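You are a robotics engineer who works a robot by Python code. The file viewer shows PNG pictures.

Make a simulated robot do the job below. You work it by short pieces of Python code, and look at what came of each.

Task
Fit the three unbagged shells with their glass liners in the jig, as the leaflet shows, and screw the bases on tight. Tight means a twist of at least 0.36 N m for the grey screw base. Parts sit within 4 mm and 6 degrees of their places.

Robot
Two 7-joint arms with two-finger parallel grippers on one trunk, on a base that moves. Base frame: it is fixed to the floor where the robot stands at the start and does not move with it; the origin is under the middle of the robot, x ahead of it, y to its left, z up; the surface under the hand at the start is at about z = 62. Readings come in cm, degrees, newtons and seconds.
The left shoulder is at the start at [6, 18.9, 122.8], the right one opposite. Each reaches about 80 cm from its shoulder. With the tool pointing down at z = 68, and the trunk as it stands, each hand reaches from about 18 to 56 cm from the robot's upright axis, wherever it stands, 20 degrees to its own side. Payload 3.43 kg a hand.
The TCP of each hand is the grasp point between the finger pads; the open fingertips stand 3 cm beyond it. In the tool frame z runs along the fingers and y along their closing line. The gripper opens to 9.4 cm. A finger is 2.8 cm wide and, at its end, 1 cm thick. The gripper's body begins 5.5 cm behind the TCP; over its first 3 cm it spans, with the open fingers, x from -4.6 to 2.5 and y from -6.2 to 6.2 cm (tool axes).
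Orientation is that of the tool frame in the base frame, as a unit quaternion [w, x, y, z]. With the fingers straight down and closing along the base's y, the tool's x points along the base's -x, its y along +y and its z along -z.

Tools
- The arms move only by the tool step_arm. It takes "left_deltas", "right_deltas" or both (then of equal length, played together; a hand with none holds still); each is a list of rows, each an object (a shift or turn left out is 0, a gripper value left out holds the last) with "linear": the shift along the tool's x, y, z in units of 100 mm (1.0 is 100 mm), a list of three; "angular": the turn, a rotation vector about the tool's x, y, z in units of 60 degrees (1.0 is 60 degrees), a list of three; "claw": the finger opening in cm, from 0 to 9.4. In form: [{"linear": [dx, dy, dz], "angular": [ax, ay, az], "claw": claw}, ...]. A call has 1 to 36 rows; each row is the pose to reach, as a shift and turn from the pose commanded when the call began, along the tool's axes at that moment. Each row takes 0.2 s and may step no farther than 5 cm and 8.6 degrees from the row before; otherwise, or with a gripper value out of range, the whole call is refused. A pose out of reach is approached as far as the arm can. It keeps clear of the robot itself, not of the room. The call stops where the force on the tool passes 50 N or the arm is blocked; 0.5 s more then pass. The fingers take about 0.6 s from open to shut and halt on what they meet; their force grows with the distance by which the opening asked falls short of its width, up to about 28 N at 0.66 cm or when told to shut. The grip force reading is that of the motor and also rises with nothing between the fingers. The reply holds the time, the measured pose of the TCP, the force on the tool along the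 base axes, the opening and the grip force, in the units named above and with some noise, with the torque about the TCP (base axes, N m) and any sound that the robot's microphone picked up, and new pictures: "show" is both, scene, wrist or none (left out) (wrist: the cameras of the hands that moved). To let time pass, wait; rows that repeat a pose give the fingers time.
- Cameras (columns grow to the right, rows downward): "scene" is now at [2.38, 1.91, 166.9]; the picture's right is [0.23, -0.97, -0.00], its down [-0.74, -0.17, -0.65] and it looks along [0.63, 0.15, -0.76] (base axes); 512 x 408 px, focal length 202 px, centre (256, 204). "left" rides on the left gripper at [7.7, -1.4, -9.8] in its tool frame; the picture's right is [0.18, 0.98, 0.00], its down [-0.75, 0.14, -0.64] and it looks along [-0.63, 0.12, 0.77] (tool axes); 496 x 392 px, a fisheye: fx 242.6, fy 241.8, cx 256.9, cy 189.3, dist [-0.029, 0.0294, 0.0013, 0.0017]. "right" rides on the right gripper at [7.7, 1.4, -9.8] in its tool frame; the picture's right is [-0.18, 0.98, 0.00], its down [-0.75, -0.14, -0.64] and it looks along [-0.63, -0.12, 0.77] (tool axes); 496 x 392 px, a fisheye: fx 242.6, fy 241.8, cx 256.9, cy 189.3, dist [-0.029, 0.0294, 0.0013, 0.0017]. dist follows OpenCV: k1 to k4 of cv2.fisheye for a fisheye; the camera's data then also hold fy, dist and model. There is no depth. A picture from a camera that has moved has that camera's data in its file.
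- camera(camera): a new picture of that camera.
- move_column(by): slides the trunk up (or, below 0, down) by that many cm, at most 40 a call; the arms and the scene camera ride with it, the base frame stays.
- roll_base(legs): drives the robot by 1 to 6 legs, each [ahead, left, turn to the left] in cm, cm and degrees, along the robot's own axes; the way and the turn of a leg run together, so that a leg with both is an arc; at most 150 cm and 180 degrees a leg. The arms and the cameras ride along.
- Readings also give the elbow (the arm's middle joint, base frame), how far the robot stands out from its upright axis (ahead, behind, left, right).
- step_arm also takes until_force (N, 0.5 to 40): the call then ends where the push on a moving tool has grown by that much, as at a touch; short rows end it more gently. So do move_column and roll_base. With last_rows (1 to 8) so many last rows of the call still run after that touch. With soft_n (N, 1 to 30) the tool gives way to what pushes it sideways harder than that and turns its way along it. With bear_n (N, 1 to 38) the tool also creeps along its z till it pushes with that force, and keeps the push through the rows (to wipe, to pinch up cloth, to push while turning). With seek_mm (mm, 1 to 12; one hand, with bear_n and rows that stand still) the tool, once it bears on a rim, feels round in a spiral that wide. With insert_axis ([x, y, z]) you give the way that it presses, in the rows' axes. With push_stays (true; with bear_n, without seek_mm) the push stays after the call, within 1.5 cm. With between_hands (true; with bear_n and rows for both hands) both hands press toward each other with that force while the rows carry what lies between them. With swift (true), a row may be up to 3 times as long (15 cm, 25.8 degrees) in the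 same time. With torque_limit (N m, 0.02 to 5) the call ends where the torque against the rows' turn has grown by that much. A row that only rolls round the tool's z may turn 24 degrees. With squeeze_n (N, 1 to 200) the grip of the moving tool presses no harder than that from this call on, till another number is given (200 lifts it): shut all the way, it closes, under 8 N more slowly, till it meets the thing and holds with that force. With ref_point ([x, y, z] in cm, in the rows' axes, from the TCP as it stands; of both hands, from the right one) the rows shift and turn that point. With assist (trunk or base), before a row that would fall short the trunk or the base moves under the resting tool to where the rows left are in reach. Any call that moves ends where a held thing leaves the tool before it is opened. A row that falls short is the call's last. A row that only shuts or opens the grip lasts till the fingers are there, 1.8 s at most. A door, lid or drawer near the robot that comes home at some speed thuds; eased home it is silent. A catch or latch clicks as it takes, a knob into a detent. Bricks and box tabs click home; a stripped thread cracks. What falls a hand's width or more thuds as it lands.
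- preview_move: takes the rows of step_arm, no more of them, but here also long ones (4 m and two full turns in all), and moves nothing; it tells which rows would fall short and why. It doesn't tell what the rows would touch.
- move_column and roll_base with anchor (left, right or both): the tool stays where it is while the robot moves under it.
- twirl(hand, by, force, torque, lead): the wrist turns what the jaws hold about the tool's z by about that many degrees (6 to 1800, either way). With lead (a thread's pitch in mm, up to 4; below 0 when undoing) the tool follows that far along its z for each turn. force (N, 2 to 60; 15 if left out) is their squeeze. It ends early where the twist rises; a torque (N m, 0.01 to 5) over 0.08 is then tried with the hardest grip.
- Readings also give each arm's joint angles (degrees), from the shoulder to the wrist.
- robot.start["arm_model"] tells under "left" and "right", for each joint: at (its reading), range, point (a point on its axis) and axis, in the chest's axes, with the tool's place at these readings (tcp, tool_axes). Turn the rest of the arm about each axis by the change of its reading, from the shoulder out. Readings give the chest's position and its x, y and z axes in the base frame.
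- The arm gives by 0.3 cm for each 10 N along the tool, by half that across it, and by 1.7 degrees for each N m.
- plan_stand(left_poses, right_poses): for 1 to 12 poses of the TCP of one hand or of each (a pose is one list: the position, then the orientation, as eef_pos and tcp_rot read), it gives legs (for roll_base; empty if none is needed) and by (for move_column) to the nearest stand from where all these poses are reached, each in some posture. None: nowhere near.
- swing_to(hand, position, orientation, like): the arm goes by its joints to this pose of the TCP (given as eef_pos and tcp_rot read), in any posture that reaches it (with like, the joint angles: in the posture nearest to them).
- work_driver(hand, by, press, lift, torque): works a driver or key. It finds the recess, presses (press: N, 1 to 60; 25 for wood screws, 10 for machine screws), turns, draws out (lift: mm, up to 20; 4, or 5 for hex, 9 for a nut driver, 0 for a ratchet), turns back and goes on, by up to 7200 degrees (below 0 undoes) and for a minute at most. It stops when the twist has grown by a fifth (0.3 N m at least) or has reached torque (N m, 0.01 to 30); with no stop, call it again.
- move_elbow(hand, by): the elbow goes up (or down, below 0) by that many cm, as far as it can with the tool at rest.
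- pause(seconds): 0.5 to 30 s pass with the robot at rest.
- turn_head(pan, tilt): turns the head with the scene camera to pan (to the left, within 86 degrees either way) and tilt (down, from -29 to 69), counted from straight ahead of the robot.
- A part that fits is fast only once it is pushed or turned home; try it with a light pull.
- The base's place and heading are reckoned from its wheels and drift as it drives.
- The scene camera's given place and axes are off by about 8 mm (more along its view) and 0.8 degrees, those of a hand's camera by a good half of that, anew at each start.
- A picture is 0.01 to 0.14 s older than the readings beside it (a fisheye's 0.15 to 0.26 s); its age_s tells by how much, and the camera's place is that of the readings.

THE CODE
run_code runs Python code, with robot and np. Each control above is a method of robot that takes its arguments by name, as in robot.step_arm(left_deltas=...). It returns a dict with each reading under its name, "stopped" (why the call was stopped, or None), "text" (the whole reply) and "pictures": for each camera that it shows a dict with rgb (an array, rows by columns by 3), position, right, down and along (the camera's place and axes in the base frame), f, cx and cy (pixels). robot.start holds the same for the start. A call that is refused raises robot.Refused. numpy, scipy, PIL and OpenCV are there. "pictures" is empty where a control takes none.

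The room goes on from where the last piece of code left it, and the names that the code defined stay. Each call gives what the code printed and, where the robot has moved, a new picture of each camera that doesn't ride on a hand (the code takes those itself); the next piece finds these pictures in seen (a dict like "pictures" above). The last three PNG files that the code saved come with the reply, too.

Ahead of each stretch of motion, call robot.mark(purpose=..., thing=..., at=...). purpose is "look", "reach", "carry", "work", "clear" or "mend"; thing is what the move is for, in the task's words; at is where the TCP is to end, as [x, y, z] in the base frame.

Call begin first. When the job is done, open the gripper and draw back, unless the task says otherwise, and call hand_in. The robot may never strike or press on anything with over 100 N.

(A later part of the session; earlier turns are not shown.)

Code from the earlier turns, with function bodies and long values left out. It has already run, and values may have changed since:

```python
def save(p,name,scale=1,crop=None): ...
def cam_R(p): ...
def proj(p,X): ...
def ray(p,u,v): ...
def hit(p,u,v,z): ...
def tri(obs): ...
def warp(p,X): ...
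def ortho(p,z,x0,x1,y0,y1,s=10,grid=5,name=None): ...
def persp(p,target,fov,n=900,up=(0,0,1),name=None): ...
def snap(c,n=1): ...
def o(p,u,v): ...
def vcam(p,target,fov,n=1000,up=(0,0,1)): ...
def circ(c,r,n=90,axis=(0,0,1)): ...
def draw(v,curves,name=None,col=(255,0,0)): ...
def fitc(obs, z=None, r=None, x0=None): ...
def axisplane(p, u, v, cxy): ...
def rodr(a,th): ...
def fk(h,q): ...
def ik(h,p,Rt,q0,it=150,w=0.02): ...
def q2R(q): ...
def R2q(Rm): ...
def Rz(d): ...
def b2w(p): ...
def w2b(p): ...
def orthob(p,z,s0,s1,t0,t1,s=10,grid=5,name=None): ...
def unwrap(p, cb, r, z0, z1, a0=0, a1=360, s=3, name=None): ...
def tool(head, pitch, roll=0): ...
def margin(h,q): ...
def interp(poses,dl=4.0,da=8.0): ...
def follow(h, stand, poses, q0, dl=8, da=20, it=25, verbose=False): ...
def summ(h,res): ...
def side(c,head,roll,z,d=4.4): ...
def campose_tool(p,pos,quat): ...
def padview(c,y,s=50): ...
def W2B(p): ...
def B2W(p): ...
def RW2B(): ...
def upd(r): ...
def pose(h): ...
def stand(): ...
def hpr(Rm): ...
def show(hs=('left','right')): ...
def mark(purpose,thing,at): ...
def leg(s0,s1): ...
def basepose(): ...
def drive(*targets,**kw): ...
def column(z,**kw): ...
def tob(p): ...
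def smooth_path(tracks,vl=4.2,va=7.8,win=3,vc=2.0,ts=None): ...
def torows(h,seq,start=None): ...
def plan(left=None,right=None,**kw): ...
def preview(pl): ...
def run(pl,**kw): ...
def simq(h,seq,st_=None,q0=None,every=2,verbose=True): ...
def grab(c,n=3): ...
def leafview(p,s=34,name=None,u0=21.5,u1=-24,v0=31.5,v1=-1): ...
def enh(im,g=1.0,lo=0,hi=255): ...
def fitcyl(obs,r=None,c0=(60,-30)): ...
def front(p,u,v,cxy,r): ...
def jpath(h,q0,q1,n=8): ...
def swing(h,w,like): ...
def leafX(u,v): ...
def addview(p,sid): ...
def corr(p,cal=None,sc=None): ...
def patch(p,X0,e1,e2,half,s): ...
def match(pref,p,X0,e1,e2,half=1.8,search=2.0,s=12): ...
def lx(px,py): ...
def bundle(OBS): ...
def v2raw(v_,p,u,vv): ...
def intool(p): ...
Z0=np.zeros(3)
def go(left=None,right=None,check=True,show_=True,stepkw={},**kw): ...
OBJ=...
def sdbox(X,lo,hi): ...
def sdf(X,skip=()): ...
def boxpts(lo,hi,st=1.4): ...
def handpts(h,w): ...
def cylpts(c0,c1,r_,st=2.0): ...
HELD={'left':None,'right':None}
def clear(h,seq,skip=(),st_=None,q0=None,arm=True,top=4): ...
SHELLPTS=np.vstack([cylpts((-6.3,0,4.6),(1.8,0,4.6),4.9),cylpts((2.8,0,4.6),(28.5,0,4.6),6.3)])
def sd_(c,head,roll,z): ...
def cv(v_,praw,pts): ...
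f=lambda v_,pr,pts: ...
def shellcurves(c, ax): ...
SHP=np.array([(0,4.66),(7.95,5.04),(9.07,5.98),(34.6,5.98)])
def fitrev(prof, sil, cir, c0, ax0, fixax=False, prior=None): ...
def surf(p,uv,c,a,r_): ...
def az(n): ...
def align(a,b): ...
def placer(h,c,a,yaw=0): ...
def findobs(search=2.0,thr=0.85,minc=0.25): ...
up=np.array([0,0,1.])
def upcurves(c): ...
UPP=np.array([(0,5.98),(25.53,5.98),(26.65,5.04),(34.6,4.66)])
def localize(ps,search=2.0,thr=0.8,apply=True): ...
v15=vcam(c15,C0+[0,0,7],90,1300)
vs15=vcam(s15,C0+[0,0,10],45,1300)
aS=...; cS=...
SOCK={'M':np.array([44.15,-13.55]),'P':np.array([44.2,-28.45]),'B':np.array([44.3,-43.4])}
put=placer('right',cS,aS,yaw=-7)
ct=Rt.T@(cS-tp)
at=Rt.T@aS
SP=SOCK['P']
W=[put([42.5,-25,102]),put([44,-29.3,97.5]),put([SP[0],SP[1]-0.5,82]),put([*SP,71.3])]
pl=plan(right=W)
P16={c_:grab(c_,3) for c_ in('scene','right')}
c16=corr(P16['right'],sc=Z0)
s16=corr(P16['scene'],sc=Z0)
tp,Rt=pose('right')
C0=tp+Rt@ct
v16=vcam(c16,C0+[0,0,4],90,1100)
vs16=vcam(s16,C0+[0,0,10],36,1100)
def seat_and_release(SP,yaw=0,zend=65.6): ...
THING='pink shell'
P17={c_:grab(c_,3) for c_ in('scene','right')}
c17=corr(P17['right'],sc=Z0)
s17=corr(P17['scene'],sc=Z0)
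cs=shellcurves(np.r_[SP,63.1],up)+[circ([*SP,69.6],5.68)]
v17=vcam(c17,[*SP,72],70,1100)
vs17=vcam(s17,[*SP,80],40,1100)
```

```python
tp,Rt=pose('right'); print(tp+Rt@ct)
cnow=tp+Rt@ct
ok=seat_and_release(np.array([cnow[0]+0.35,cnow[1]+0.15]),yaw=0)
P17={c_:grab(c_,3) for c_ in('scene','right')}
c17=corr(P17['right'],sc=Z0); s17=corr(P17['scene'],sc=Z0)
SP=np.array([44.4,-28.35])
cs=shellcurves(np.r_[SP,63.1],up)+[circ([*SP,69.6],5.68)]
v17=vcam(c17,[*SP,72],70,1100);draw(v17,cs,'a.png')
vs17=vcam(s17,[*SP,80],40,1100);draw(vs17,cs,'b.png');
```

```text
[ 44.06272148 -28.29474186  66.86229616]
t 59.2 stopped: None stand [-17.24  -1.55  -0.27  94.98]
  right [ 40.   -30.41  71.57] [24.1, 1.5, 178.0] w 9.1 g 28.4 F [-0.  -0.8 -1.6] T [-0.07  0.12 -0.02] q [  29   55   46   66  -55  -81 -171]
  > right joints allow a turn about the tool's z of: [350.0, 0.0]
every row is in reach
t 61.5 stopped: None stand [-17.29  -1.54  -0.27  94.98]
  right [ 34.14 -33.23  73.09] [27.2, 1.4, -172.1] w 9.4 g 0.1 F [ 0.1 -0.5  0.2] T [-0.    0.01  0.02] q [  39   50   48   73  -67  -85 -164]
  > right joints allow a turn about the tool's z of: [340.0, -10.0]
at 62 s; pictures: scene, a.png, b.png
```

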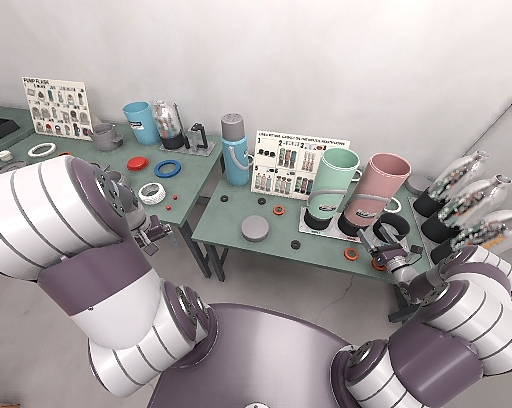

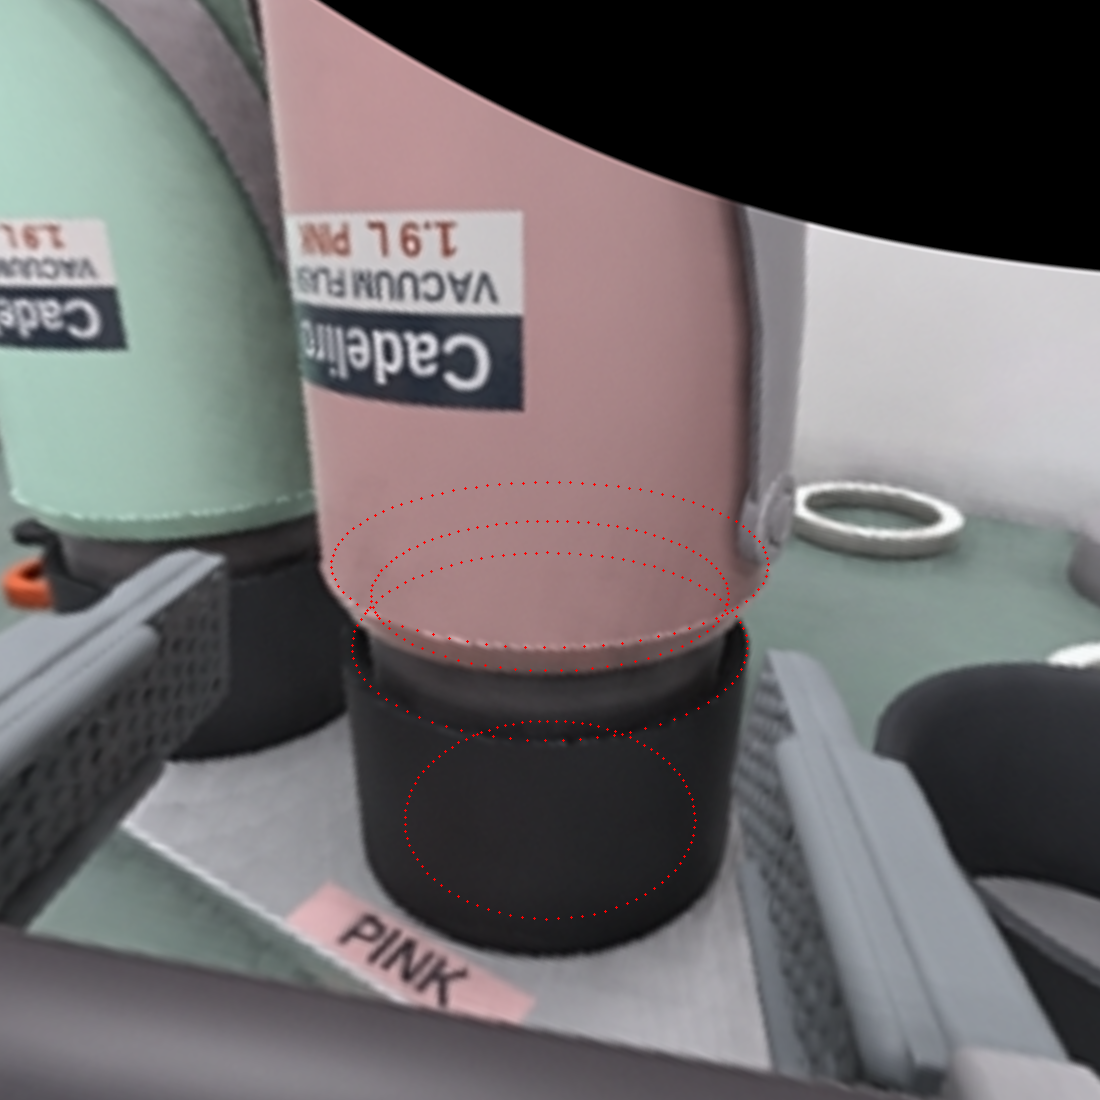

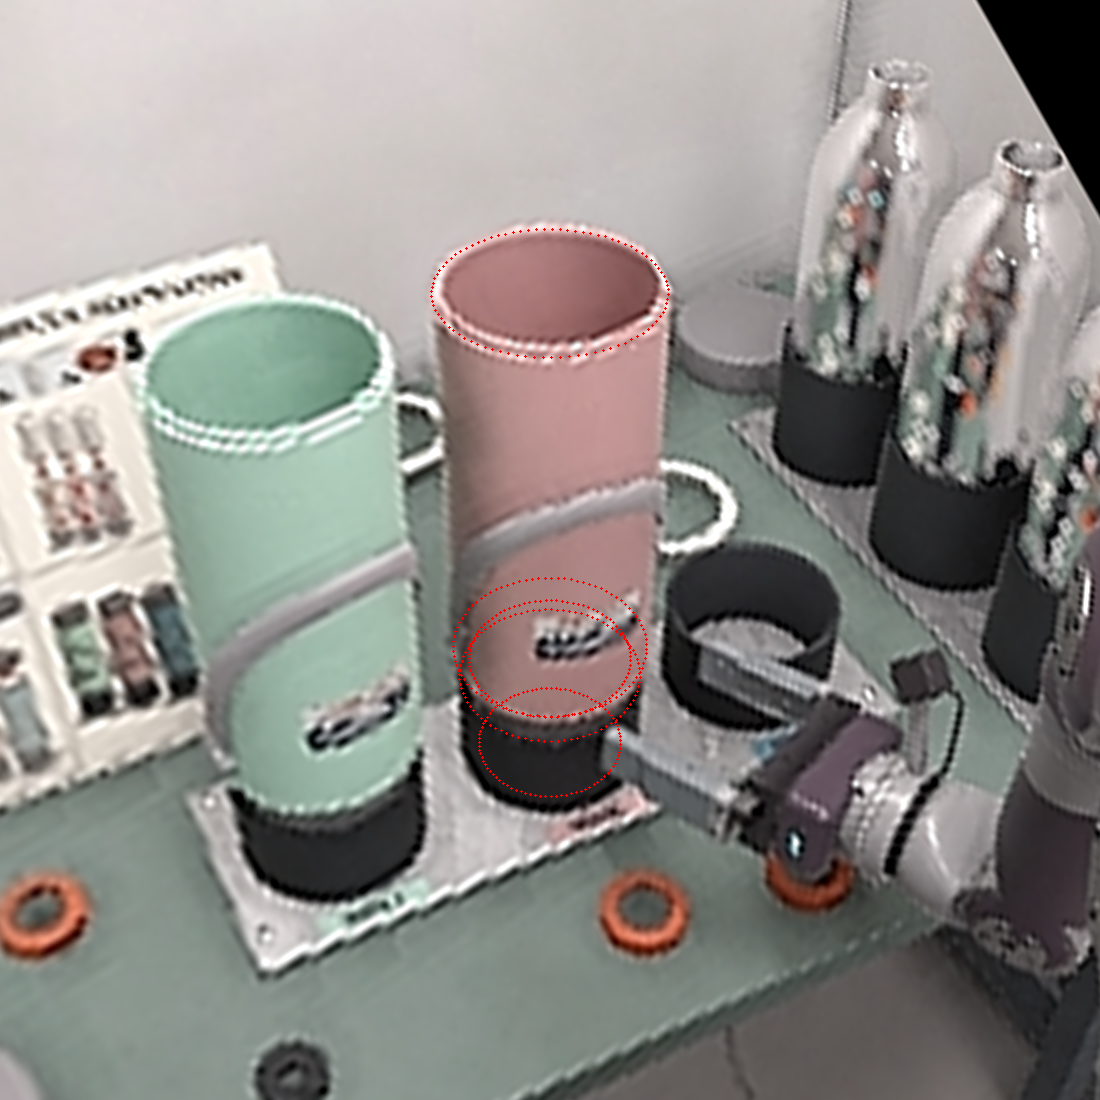

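```python
print('pink label',az(surf(v17,(523,410),np.r_[SP+[0,0.15],63.1],up,5.98)[1])-32.5)
OBJ['pink']=(44.3,-28.3,6.8,69,97.9); HELD['right']=None
BLUE=np.array([63.8,29.8])
W=[(np.array([29,-28,80]),tool(35,0,-130)),(np.array([26,-14,87]),tool(48,0,-60)),(np.array([29,0,91]),tool(58,0,0))]
pl=plan(right=W,va=14); clear('right',pl['right'])
mark('reach','blue shell',side(BLUE,63,0,90.9,d=4.5)[0])
go(right=W,va=14,stepkw=dict(swift=True))
drive((-5,13,0))
P18={'scene':grab('scene',3)}; localize([P18['scene']]); show()
W=[side(BLUE,63,0,90.9,d=16),side(BLUE,63,0,90.9,d=9.5)]
pl=plan(right=W); clear('right',pl['right'])
```

```text
pink label 176.30330346577978
right clearance [(2.2, 'hand', 'pink', 1), (3.6, 'hand', 'sockB', 0), (3.7, 'hand', 'sockP', 0), (4.3, 'hand', 'g3', 0)]
   ik err 0.0 min margin 12 min|J6| 82 end q [ -6  20  34 113 -53 -82  10]
t 65.2 stopped: None stand [-17.19  -1.42  -0.27  95.18]
  right [28.61  0.17 90.95] [58.2, -0.0, -0.2] w 9.4 g 0.0 F [ 0.  -0.7  1.1] T [-0.   -0.01  0.02] q [ -6  25  26 119 -53 -84   8]
  > right joints allow a turn about the tool's z of: [160.0, -190.0]
shift [-0.   -0.06  0.23] n [18] med px 0.06 sd [0.04 0.13 0.11]
t 67.2 stopped: None stand [-4.910e+00  1.379e+01  4.000e-02  9.515e+01]
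  left [17.78 51.55 85.87] [45.2, 89.8, 0.0] w 9.41 g 0.0 F [-0.3 -0.3  0.4] T [-0.03  0.   -0.01] q [ 49 -15  35 118   0  42  -4]
  right [40.88 15.63 91.02] [58.8, 0.0, -0.2] w 9.4 g 0.0 F [ 0.8  0.1 -0.7] T [-0.03  0.01  0.03] q [ -6  25  26 119 -53 -84   8]
right clearance [(-1.0, 'arm', 'mint', 4), (-0.3, 'wrist', 'mint', 4), (1.2, 'hand', 'blue', 8), (4.0, 'hand', 'leaflet', 8)]
   ik err 0.0 min margin 30 min|J6| 66 end q [ -9  53  13  70 -62 -66  38]
at 67 s; pictures: scene
```

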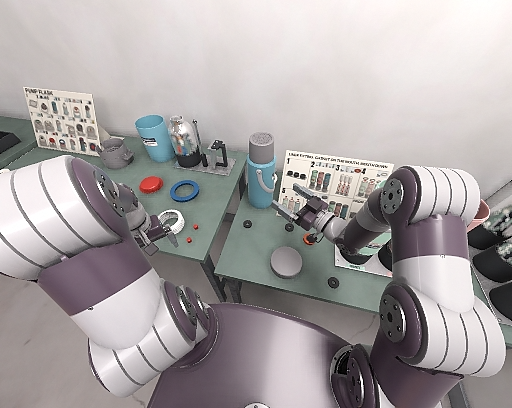

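```python
W=[(np.array([52,20.5,90.9]),tool(61,0,0)),side(BLUE,63,0,90.9,d=10)]
pl=plan(right=W); clear('right',pl['right'])
go(right=W)
P19={c_:grab(c_,3) for c_ in('scene','right')}
c19=corr(P19['right'],sc=Z0)
v19=vcam(c19,[*BLUE,90],65,1200)
draw(v19,upcurves(BLUE),'a.png');
```

```text
right clearance [(1.6, 'hand', 'blue', 6), (2.8, 'arm', 'mint', 7), (4.0, 'wrist', 'mint', 3), (4.2, 'hand', 'leaflet', 7)]
   ik err 0.0 min margin 30 min|J6| 66 end q [ -9  53  13  71 -62 -66  37]
t 69.2 stopped: None stand [-4.890e+00  1.375e+01  4.000e-02  9.515e+01]
  right [59.32 20.74 90.82] [62.7, 0.1, -0.1] w 9.4 g 0.1 F [-0.1 -0.9  0.4] T [-0.01  0.04  0.  ] q [ -9  54   9  74 -62 -67  36]
  > right joints allow a turn about the tool's z of: [130.0, -210.0]
at 69 s; pictures: scene, a.png
```

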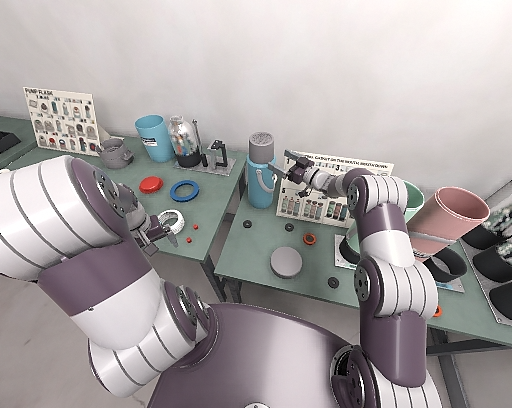

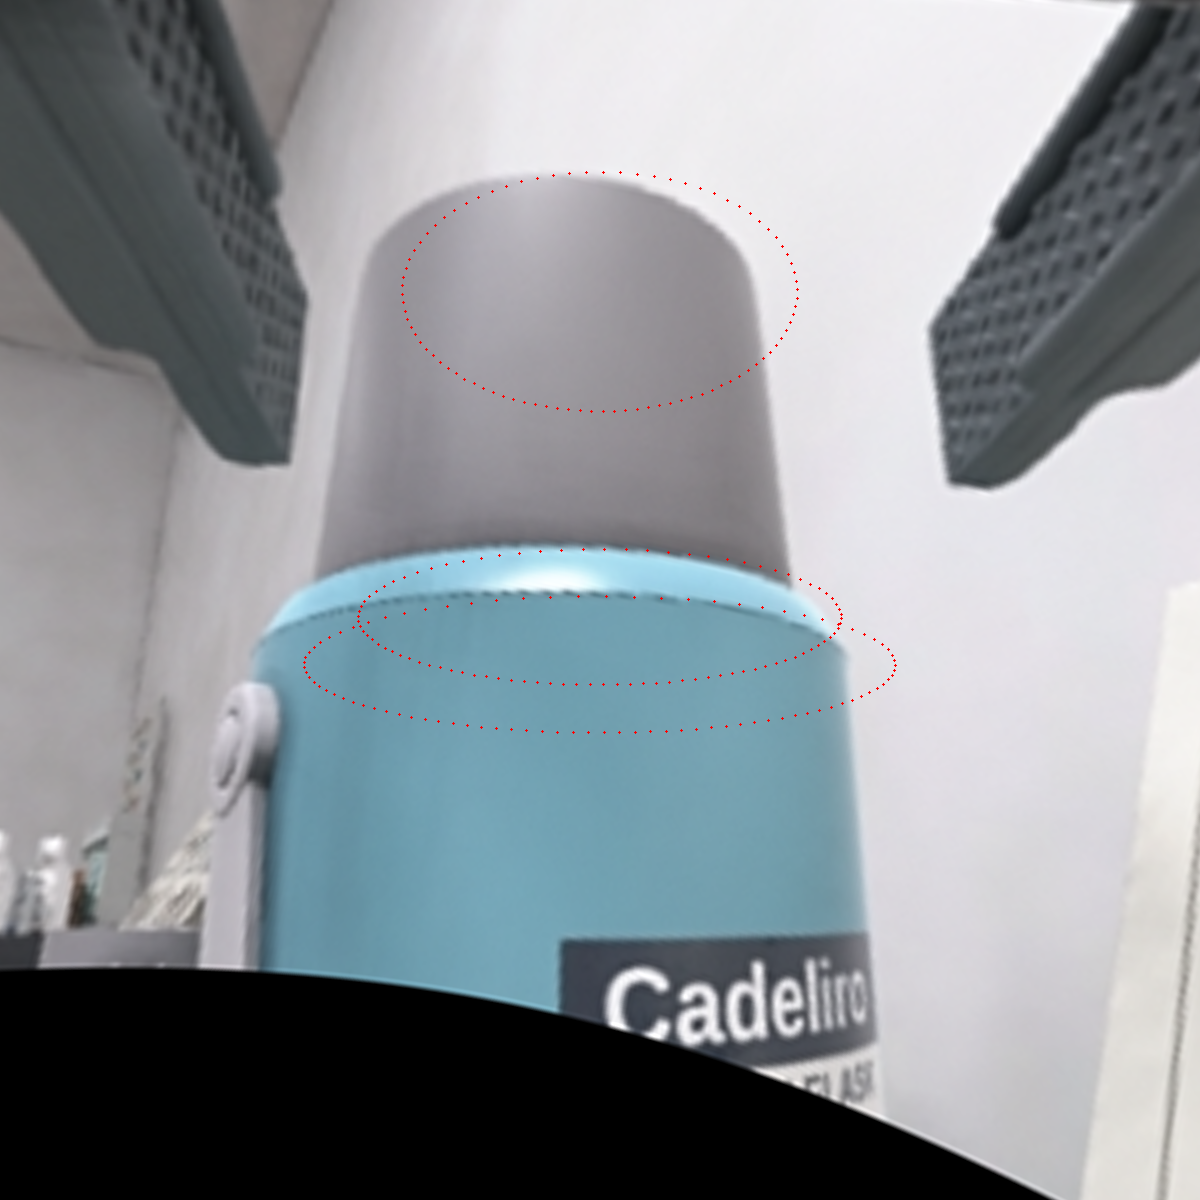

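```python
cB,_=fitrev(UPP,[(v19,[(251,662),(848,662),(862,860),(884,1100),(317,570),(790,575),(338,420),(770,420),(754,290),(360,290)])],
   [(v19,25.53,5.98,[(320,613),(420,597),(560,592),(680,599),(790,622)])],np.r_[BLUE,62.6],up,fixax=True)
print([(round(x[0],1),round(az(x[1]),1)) for x in [surf(v19,uv,cB,up,5.98) for uv in[(561,941)]]])
BLUE=cB[:2].copy(); hd=66
w=side(BLUE,hd,0,cB[2]+28.35,d=4.35)
pl=plan(right=[side(BLUE,hd,0,w[0][2],d=7.0),w],vl=[2.0,1.2],win=2)
pl['right']=[(a,b,None) for a,b,c_ in pl['right']]+[(w[0],w[1],None)]*2+[(w[0],w[1],7.8)]*3
run(pl);show(['right']); tp,Rt=pose('right'); print(Rt.T@(cB-tp))
```

```text
fit [62.96 30.26 62.67] [0. 0. 1.] tilt 0.0 res [ 0.03  0.03 -0.01  0.03 -0.02  0.01  0.01 -0.03 -0.04 -0.04  0.02 -0.01
 -0.01  0.01  0.01]
[(np.float64(20.6), np.float64(243.0))]
t 71.6 stopped: None stand [-4.890e+00  1.376e+01  4.000e-02  9.515e+01]
  right [61.13 26.37 90.94] [66.3, 0.0, -0.1] w 9.27 g 28.4 F [ 1.  -0.4  1.5] T [0.01 0.03 0.01] q [-14  63   4  62 -64 -62  44]
  > right joints allow a turn about the tool's z of: [120.0, -220.0]
[28.27077682 -0.05112193  4.29237392]
at 72 s; pictures: scene
```

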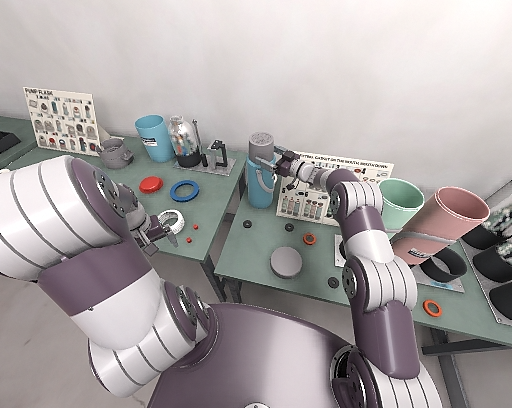

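```python
OBJ.pop('blue',None); HELD['right']=SHELLPTS
W=[sd_(BLUE+[-2,0.5],66,0,95),sd_((44,30),54,-4,98.5),sd_((39,27),45,-35,102),sd_((42,20),38,-120,106),sd_((50,12),34,-180,107.5)]
pl=plan(right=W,va=20,vl=4.5); clear('right',pl['right'],top=6); pv=preview(pl)
```

```text
right clearance [(0.7, 'held', 'table', 0), (3.2, 'held', 'leaflet', 2), (4.7, 'hand', 'leaflet', 0), (6.4, 'arm', 'mint', 0), (7.6, 'hand', 'mint', 16), (8.6, 'held', 'base1', 6)]
   ik err 0.0 min margin 12 min|J6| 54 end q [  -6    0   16  122  -35  -54 -157]
17 rows: every row is in reach
at 72 s; pictures: scene
```

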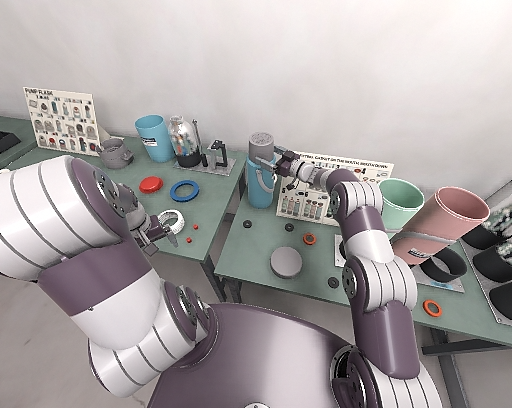

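```python
mark('carry','blue shell',sd_(SOCK['B'],30,180,72)[0])
run(pl,swift=True); show(['right'])
P20={'scene':grab('scene',3)}
drive((-18,-16,0))
P21={c_:grab(c_,3) for c_ in('scene','right')}
localize([P21['scene'],P21['right']]); show(['right'])
c21=corr(P21['right'],sc=Z0); s21=corr(P21['scene'],sc=Z0)
tp,Rt=pose('right'); C0=tp+Rt@[-6.1,0,4.8]
v21=vcam(c21,C0+[0,0,7],90,1300); draw(v21,shellcurves(C0,up),'a.png')
vs21=vcam(s21,C0+[0,0,10],45,1300); draw(vs21,shellcurves(C0,up),'b.png');
```

```text
t 75.6 stopped: None stand [-4.880e+00  1.373e+01  4.000e-02  9.511e+01]
  right [ 46.19   9.36 107.5 ] [34.1, 0.2, -180.0] w 9.16 g 28.3 F [-0.5  0.3 -1.2] T [-0.09  0.11  0.02] q [  -6   -6   25  116  -37  -52 -156]
  > right joints allow a turn about the tool's z of: [330.0, -10.0]
shift [-0.11  0.31  0.06] n [13  1] med px 0.13 sd [0.06 0.21 0.18]
t 78.1 stopped: None stand [-18.12 -15.71  -0.39  95.09]
  right [ 33.04 -20.37 107.69] [33.7, 0.1, -180.0] w 9.16 g 27.6 F [ 0.8 -0.2 -3.2] T [-0.09  0.09 -0.03] q [  -6   -6   25  116  -36  -52 -156]
at 78 s; pictures: scene, a.png, b.png
```

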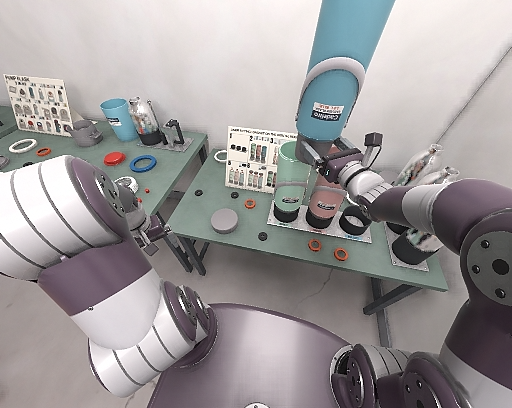

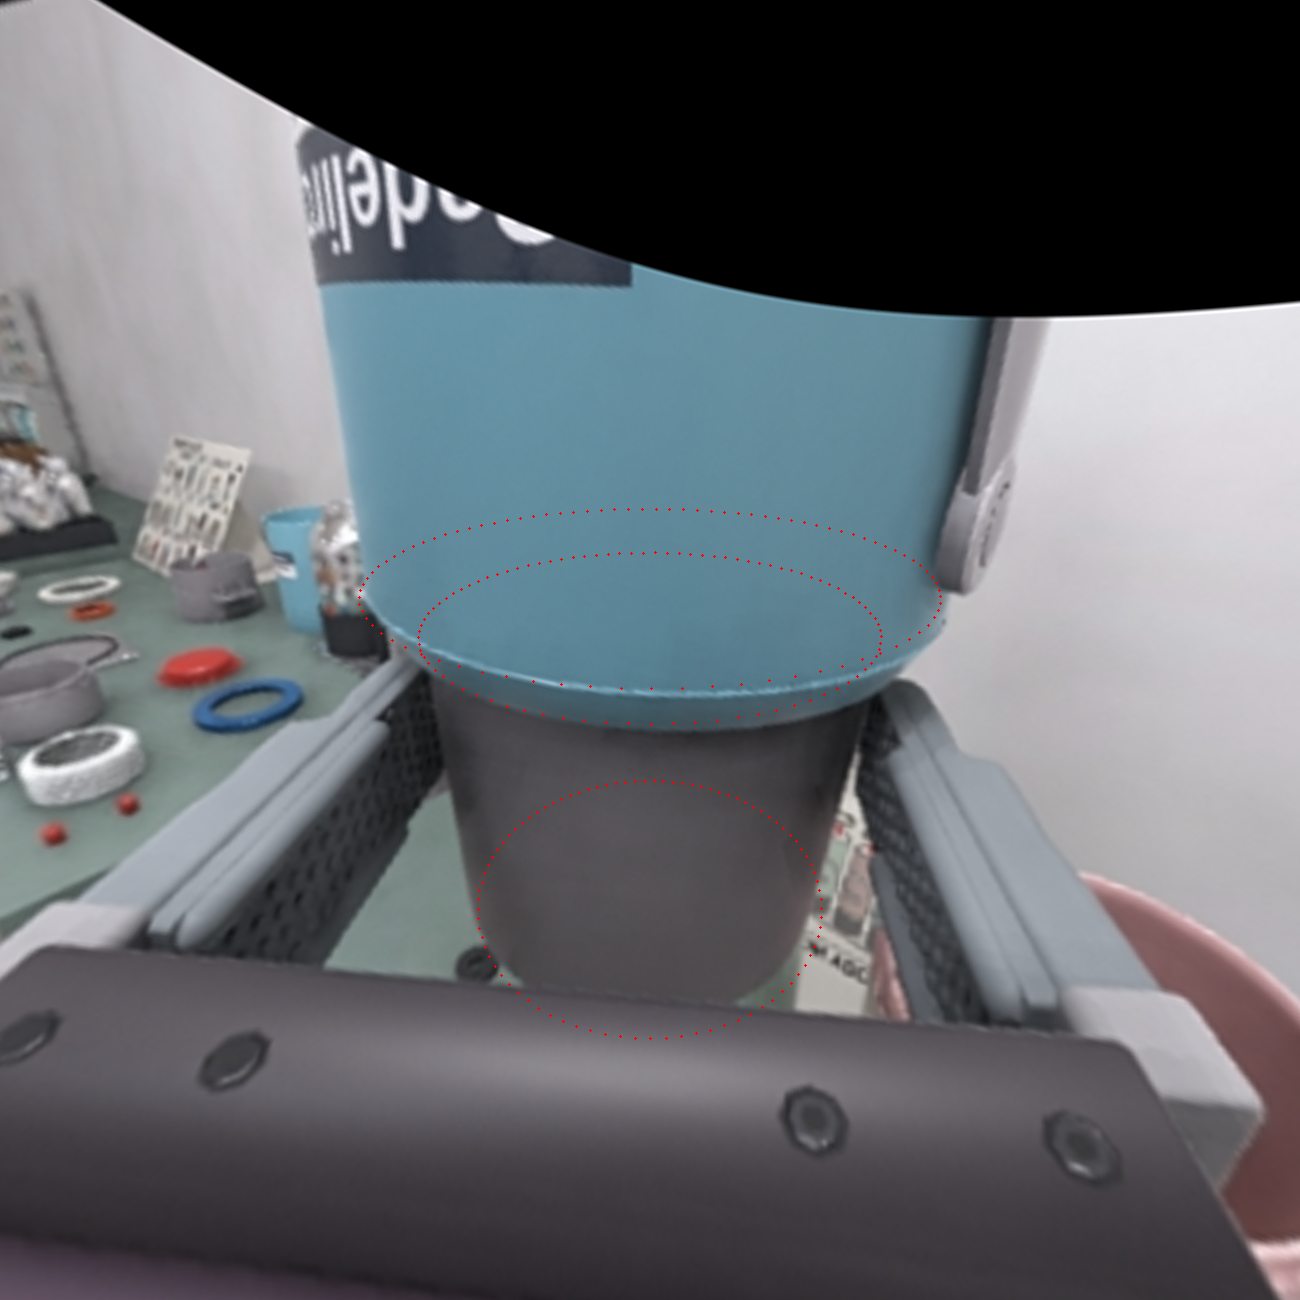

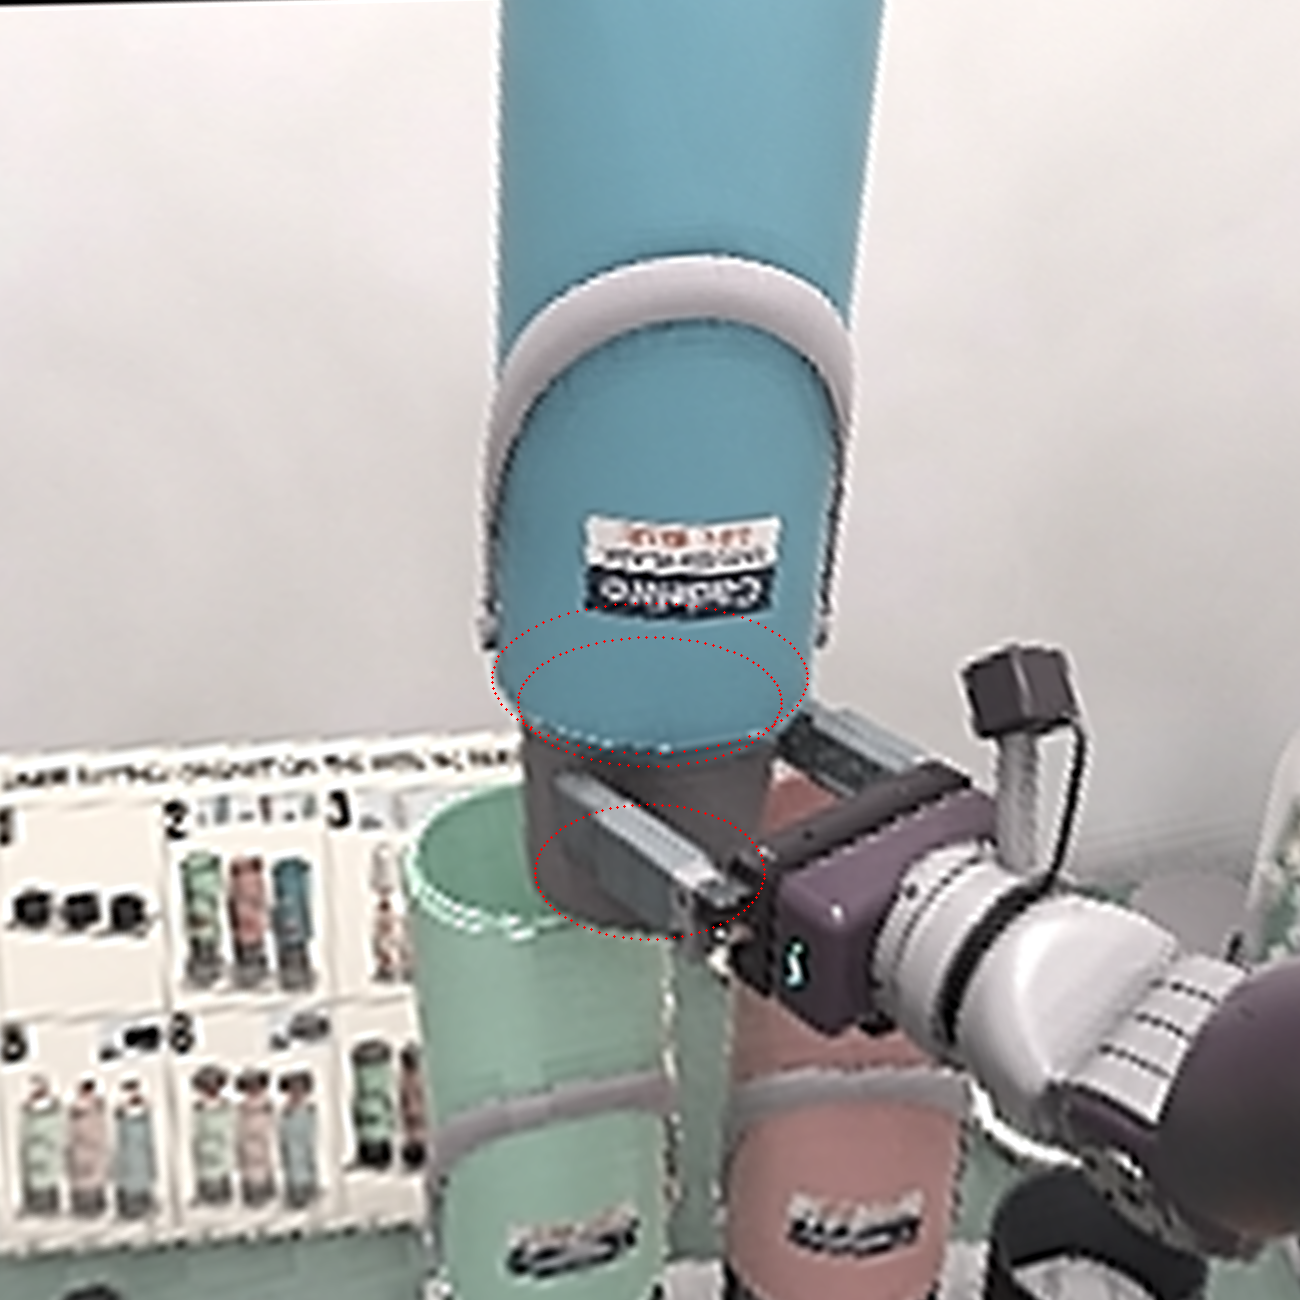

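```python
cS,aS=fitrev(SHP,[(vs21,[(499,40),(496,280),(885,40),(856,280)]),(v21,[(319,290),(343,440),(364,580),(449,770),(473,900),(844,760),(812,895)])],
  [(v21,9.07,5.98,[(400,630),(500,672),(650,693),(760,690),(850,675)])],C0,up)
print([(round(x[0],1),round(az(x[1]),1)) for x in [surf(v21,(632,287),cS,aS,5.98)]+[surf(vs21,uv,cS,aS,5.98) for uv in[(585,610),(774,610)]]])
tp,Rt=pose('right'); ct=Rt.T@(cS-tp); at=Rt.T@aS; print('in tool',ct.round(2),at.round(3))
HELD['right']=np.vstack([cylpts(ct,ct+8*at,4.9),cylpts(ct+9*at,ct+34.6*at,6.0),cylpts(ct+10*at,ct+24*at,6.7)])
put=placer('right',cS,aS,yaw=-3)
SP=np.array([44.5,-43.35])
W=[put([42.5,-39,102]),put([44.3,-44,97.5]),put([SP[0],SP[1]-0.4,82]),put([*SP,71.3])]
pl=plan(right=W); clear('right',pl['right'],top=7)
pl2=plan(right=W+[put([*SP,65.6])]); clear('right',pl2['right'],top=7); preview(pl2)
vr=vcam(s21,[49,-64,78],40,1200)
draw(vr,[circ([s_,-64,z_],r_) for s_ in(35.8,49.6,63.4) for z_,r_ in((63,5.6),(94.4,2.2))]+[circ([*SP,69.6],5.68)],'a.png');
```

```text
fit [ 37.3  -17.16 101.71] [-0.0101 -0.0594  0.9982] tilt 3.46 res [ 0.04  0.03  0.03  0.04 -0.03 -0.02  0.01  0.01  0.01 -0.07  0.06  0.01
 -0.    0.    0.   -0.01]
[(np.float64(14.1), np.float64(214.5)), (np.float64(14.0), np.float64(151.4)), (np.float64(13.9), np.float64(217.5))]
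in tool [-5.98 -0.3   5.34] [ 0.998  0.043 -0.043]
right clearance [(1.6, 'held', 'pink', 16), (1.9, 'hand', 'liner1', 10), (1.9, 'held', 'sockB', 16), (2.9, 'hand', 'rack1', 16), (2.9, 'wrist', 'liner1', 10), (3.7, 'held', 'mint', 0), (4.3, 'arm', 'liner1', 11)]
   ik err 0.0 min margin 10 min|J6| 53 end q [  32   47   45   65  -65  -77 -162]
right clearance [(-1.1, 'held', 'sockB', 17), (0.6, 'hand', 'sockB', 17), (1.6, 'held', 'pink', 17), (1.8, 'hand', 'rack1', 15), (1.9, 'hand', 'liner1', 9), (2.8, 'wrist', 'rack1', 17), (2.9, 'wrist', 'liner1', 10)]
   ik err 0.0 min margin 9 min|J6| 53 end q [  32   57   49   52  -65  -78 -162]
18 rows: every row is in reach
at 78 s; pictures: scene, a.png
```

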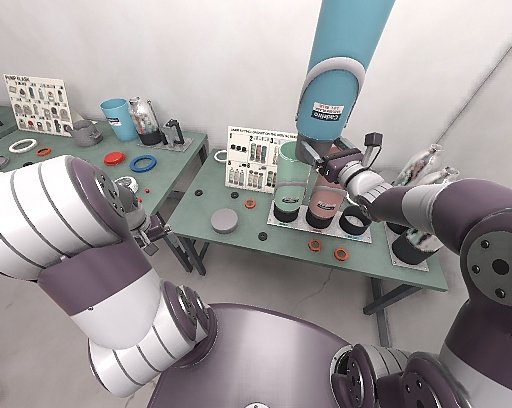

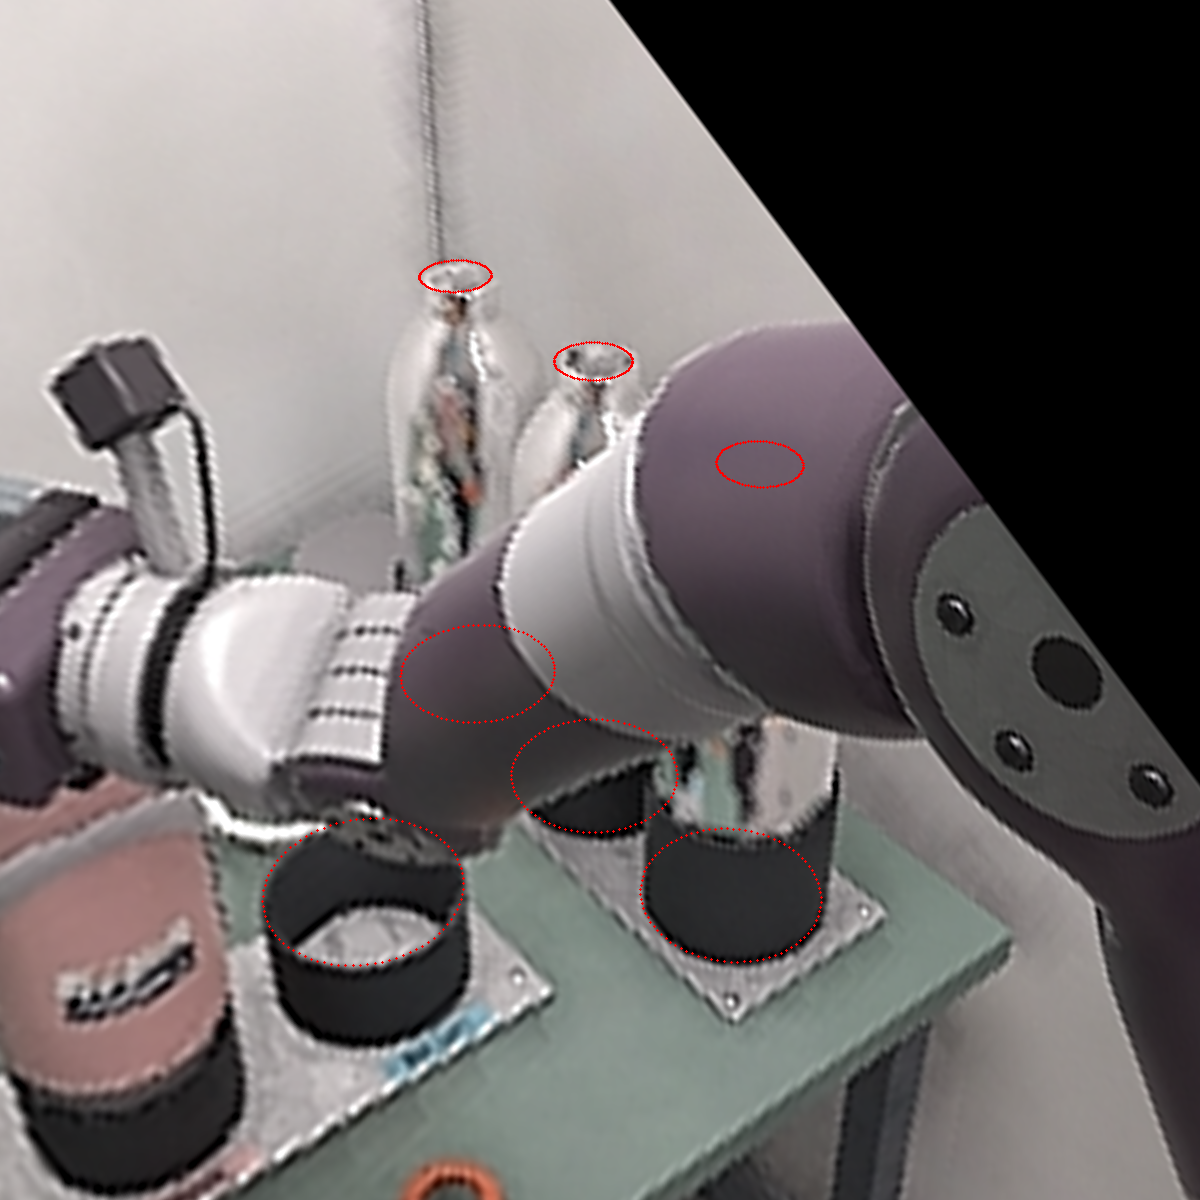

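```python
put=placer('right',cS,aS,yaw=-6)
W=[put([42.5,-39,102]),put([44.3,-44,97.5]),put([SP[0],SP[1]-0.4,82]),put([*SP,71.3])]
pl=plan(right=W); clear('right',pl['right'],top=4)
go(right=W)
P22={c_:grab(c_,3) for c_ in('scene','right')}
c22=corr(P22['right'],sc=Z0); s22=corr(P22['scene'],sc=Z0)
tp,Rt=pose('right'); C0=tp+Rt@ct; print(C0,Rt@at)
cs=shellcurves(C0,Rt@at)+[circ([*SP,69.6],5.7),circ([*SP,63.1],5.75)]
v22=vcam(c22,C0+[0,0,4],90,1100); draw(v22,cs,'a.png')
vs22=vcam(s22,C0+[0,0,10],36,1100); draw(vs22,cs,'b.png');
```

```text
right clearance [(1.6, 'held', 'pink', 15), (1.9, 'held', 'sockB', 16), (2.8, 'hand', 'liner1', 10), (3.5, 'hand', 'rack1', 16)]
   ik err 0.0 min margin 8 min|J6| 53 end q [  31   45   47   67  -61  -77 -164]
t 81.8 stopped: None stand [-18.08 -15.62  -0.39  95.11]
  right [ 39.94 -45.84  77.13] [27.4, 2.5, 177.4] w 9.15 g 28.2 F [-0.1  0.4 -3.7] T [-0.08  0.14 -0.01] q [  31   50   36   76  -61  -79 -167]
  > right joints allow a turn about the tool's z of: [340.0, 0.0]
[ 44.42800535 -43.47253928  70.91489251] [6.00848721e-04 1.86440452e-03 9.99998081e-01]
at 82 s; pictures: scene, a.png, b.png
```

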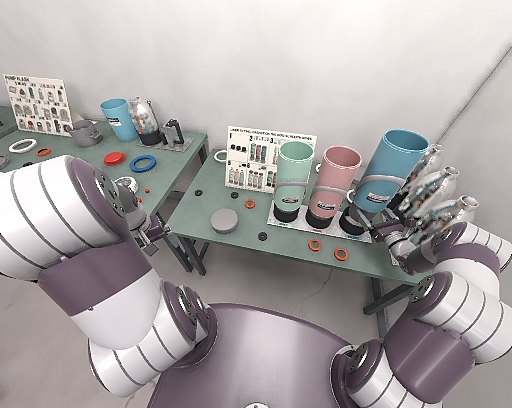

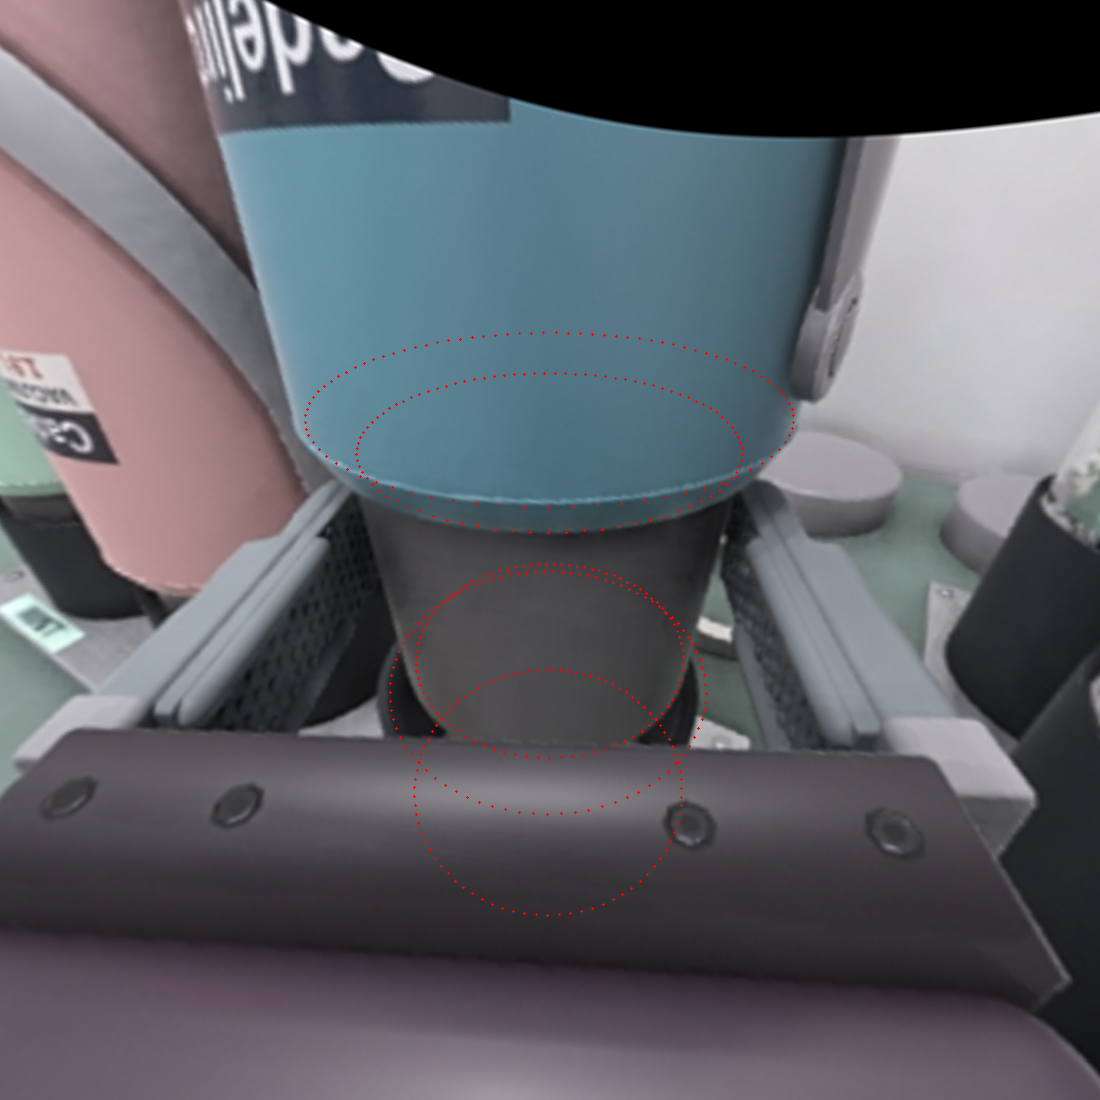

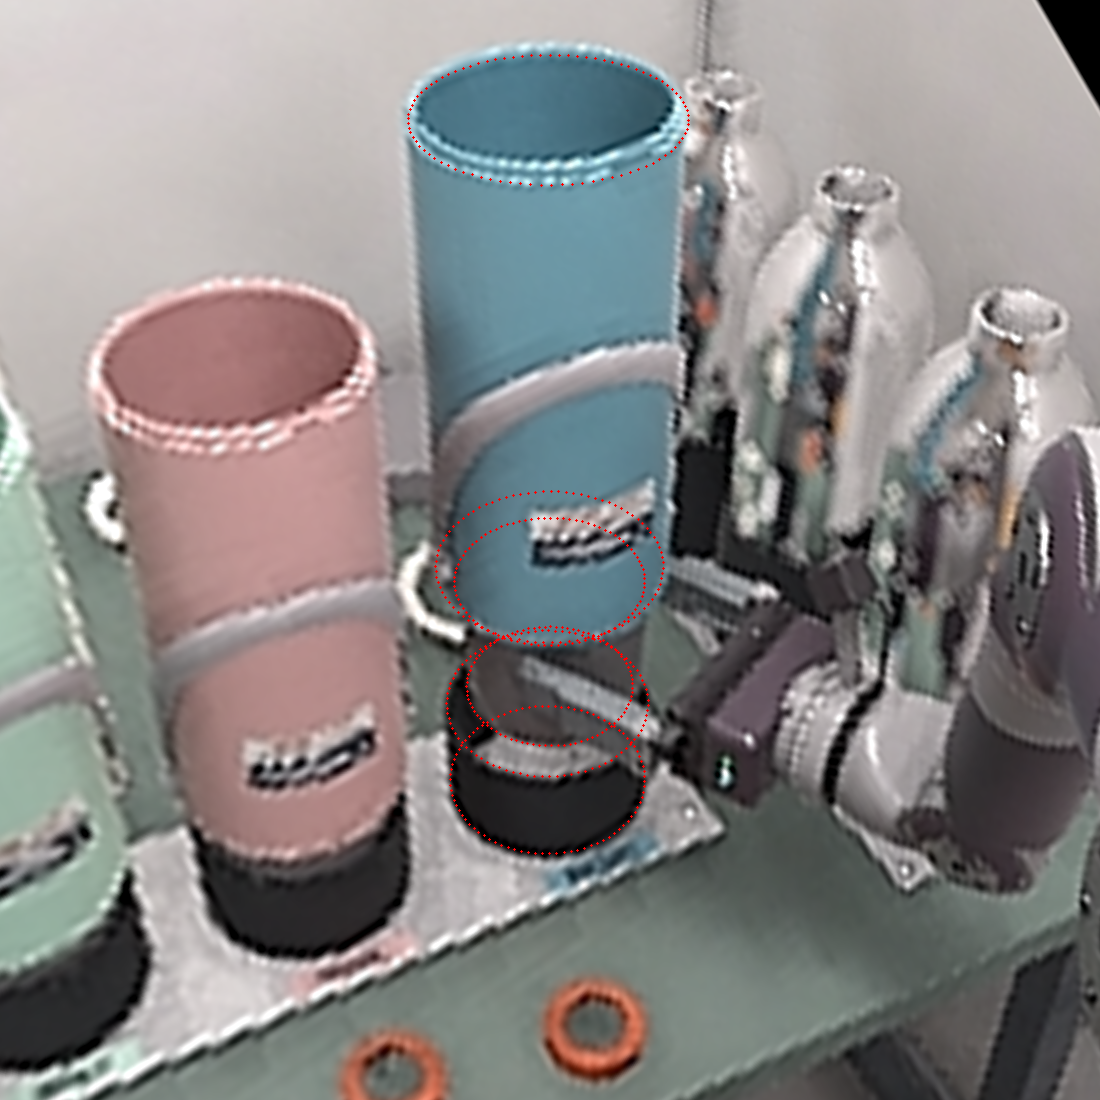

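```python
def seat_and_release(SP,yaw=0,zend=65.6):
    tp,Rt=pose('right'); put=placer('right',tp+Rt@ct,Rt@at,yaw=yaw)
    r=go(right=[put([SP[0],SP[1],zend])],vl=1.3,win=2,stepkw=dict(until_force=5))
    if r['stopped']: return False
    p,Rm=pose('right'); zt=Rm[:,2].copy(); zt[2]=0
    seq=[(p-zt*0.1,Rm,9.4)]+[(p-zt*d_+[0,dy,dz],Rm@Rz(rl),9.4) for d_,dy,rl,dz in((0.25,0,0,0),(0.6,0,0,0),(1.1,0,0.5,0),(1.9,0,1,0),(3.0,0.1,2,0.2),(4.4,0.4,3,0.6),(5.6,0.8,4,1.1),(6.4,1.1,5,1.5))]
    HELD['right']=None
    pv=robot.preview_move(right_deltas=torows('right',seq))['text']; print(pv)
    if 'every row' not in pv: return False
    mark('clear',THING,seq[-1][0]); run({'right':seq}); show(['right']); return True
THING='blue shell'
ok=seat_and_release(np.array([44.48,-43.22]))
P23={c_:grab(c_,3) for c_ in('scene','right')}
c23=corr(P23['right'],sc=Z0); s23=corr(P23['scene'],sc=Z0)
SP=np.array([44.45,-43.25])
cs=shellcurves(np.r_[SP,63.1],up)+[circ([*SP,69.6],5.68)]
v23=vcam(c23,[*SP,72],70,1100);draw(v23,cs,'a.png')
vs23=vcam(s23,[44.4,-35,80],50,1300);draw(vs23,cs,'b.png');
```

```text
t 84.5 stopped: None stand [-18.07 -15.62  -0.39  95.11]
  right [ 40.2  -45.57  72.07] [27.3, 2.6, 177.5] w 9.15 g 28.3 F [-0.7 -0.6 -1.8] T [-0.08  0.07  0.01] q [  30   60   36   69  -60  -79 -169]
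  > right joints allow a turn about the tool's z of: [340.0, 0.0]
every row is in reach
t 86.7 stopped: None stand [-18.12 -15.61  -0.39  95.11]
  right [ 34.31 -47.48  73.61] [27.7, 2.7, -177.1] w 9.39 g 0.0 F [ 0.4 -0.2 -0.2] T [ 0.01 -0.04  0.05] q [  38   52   41   78  -66  -84 -168]
  > right joints allow a turn about the tool's z of: [340.0, 0.0]
at 87 s; pictures: scene, a.png, b.png
```

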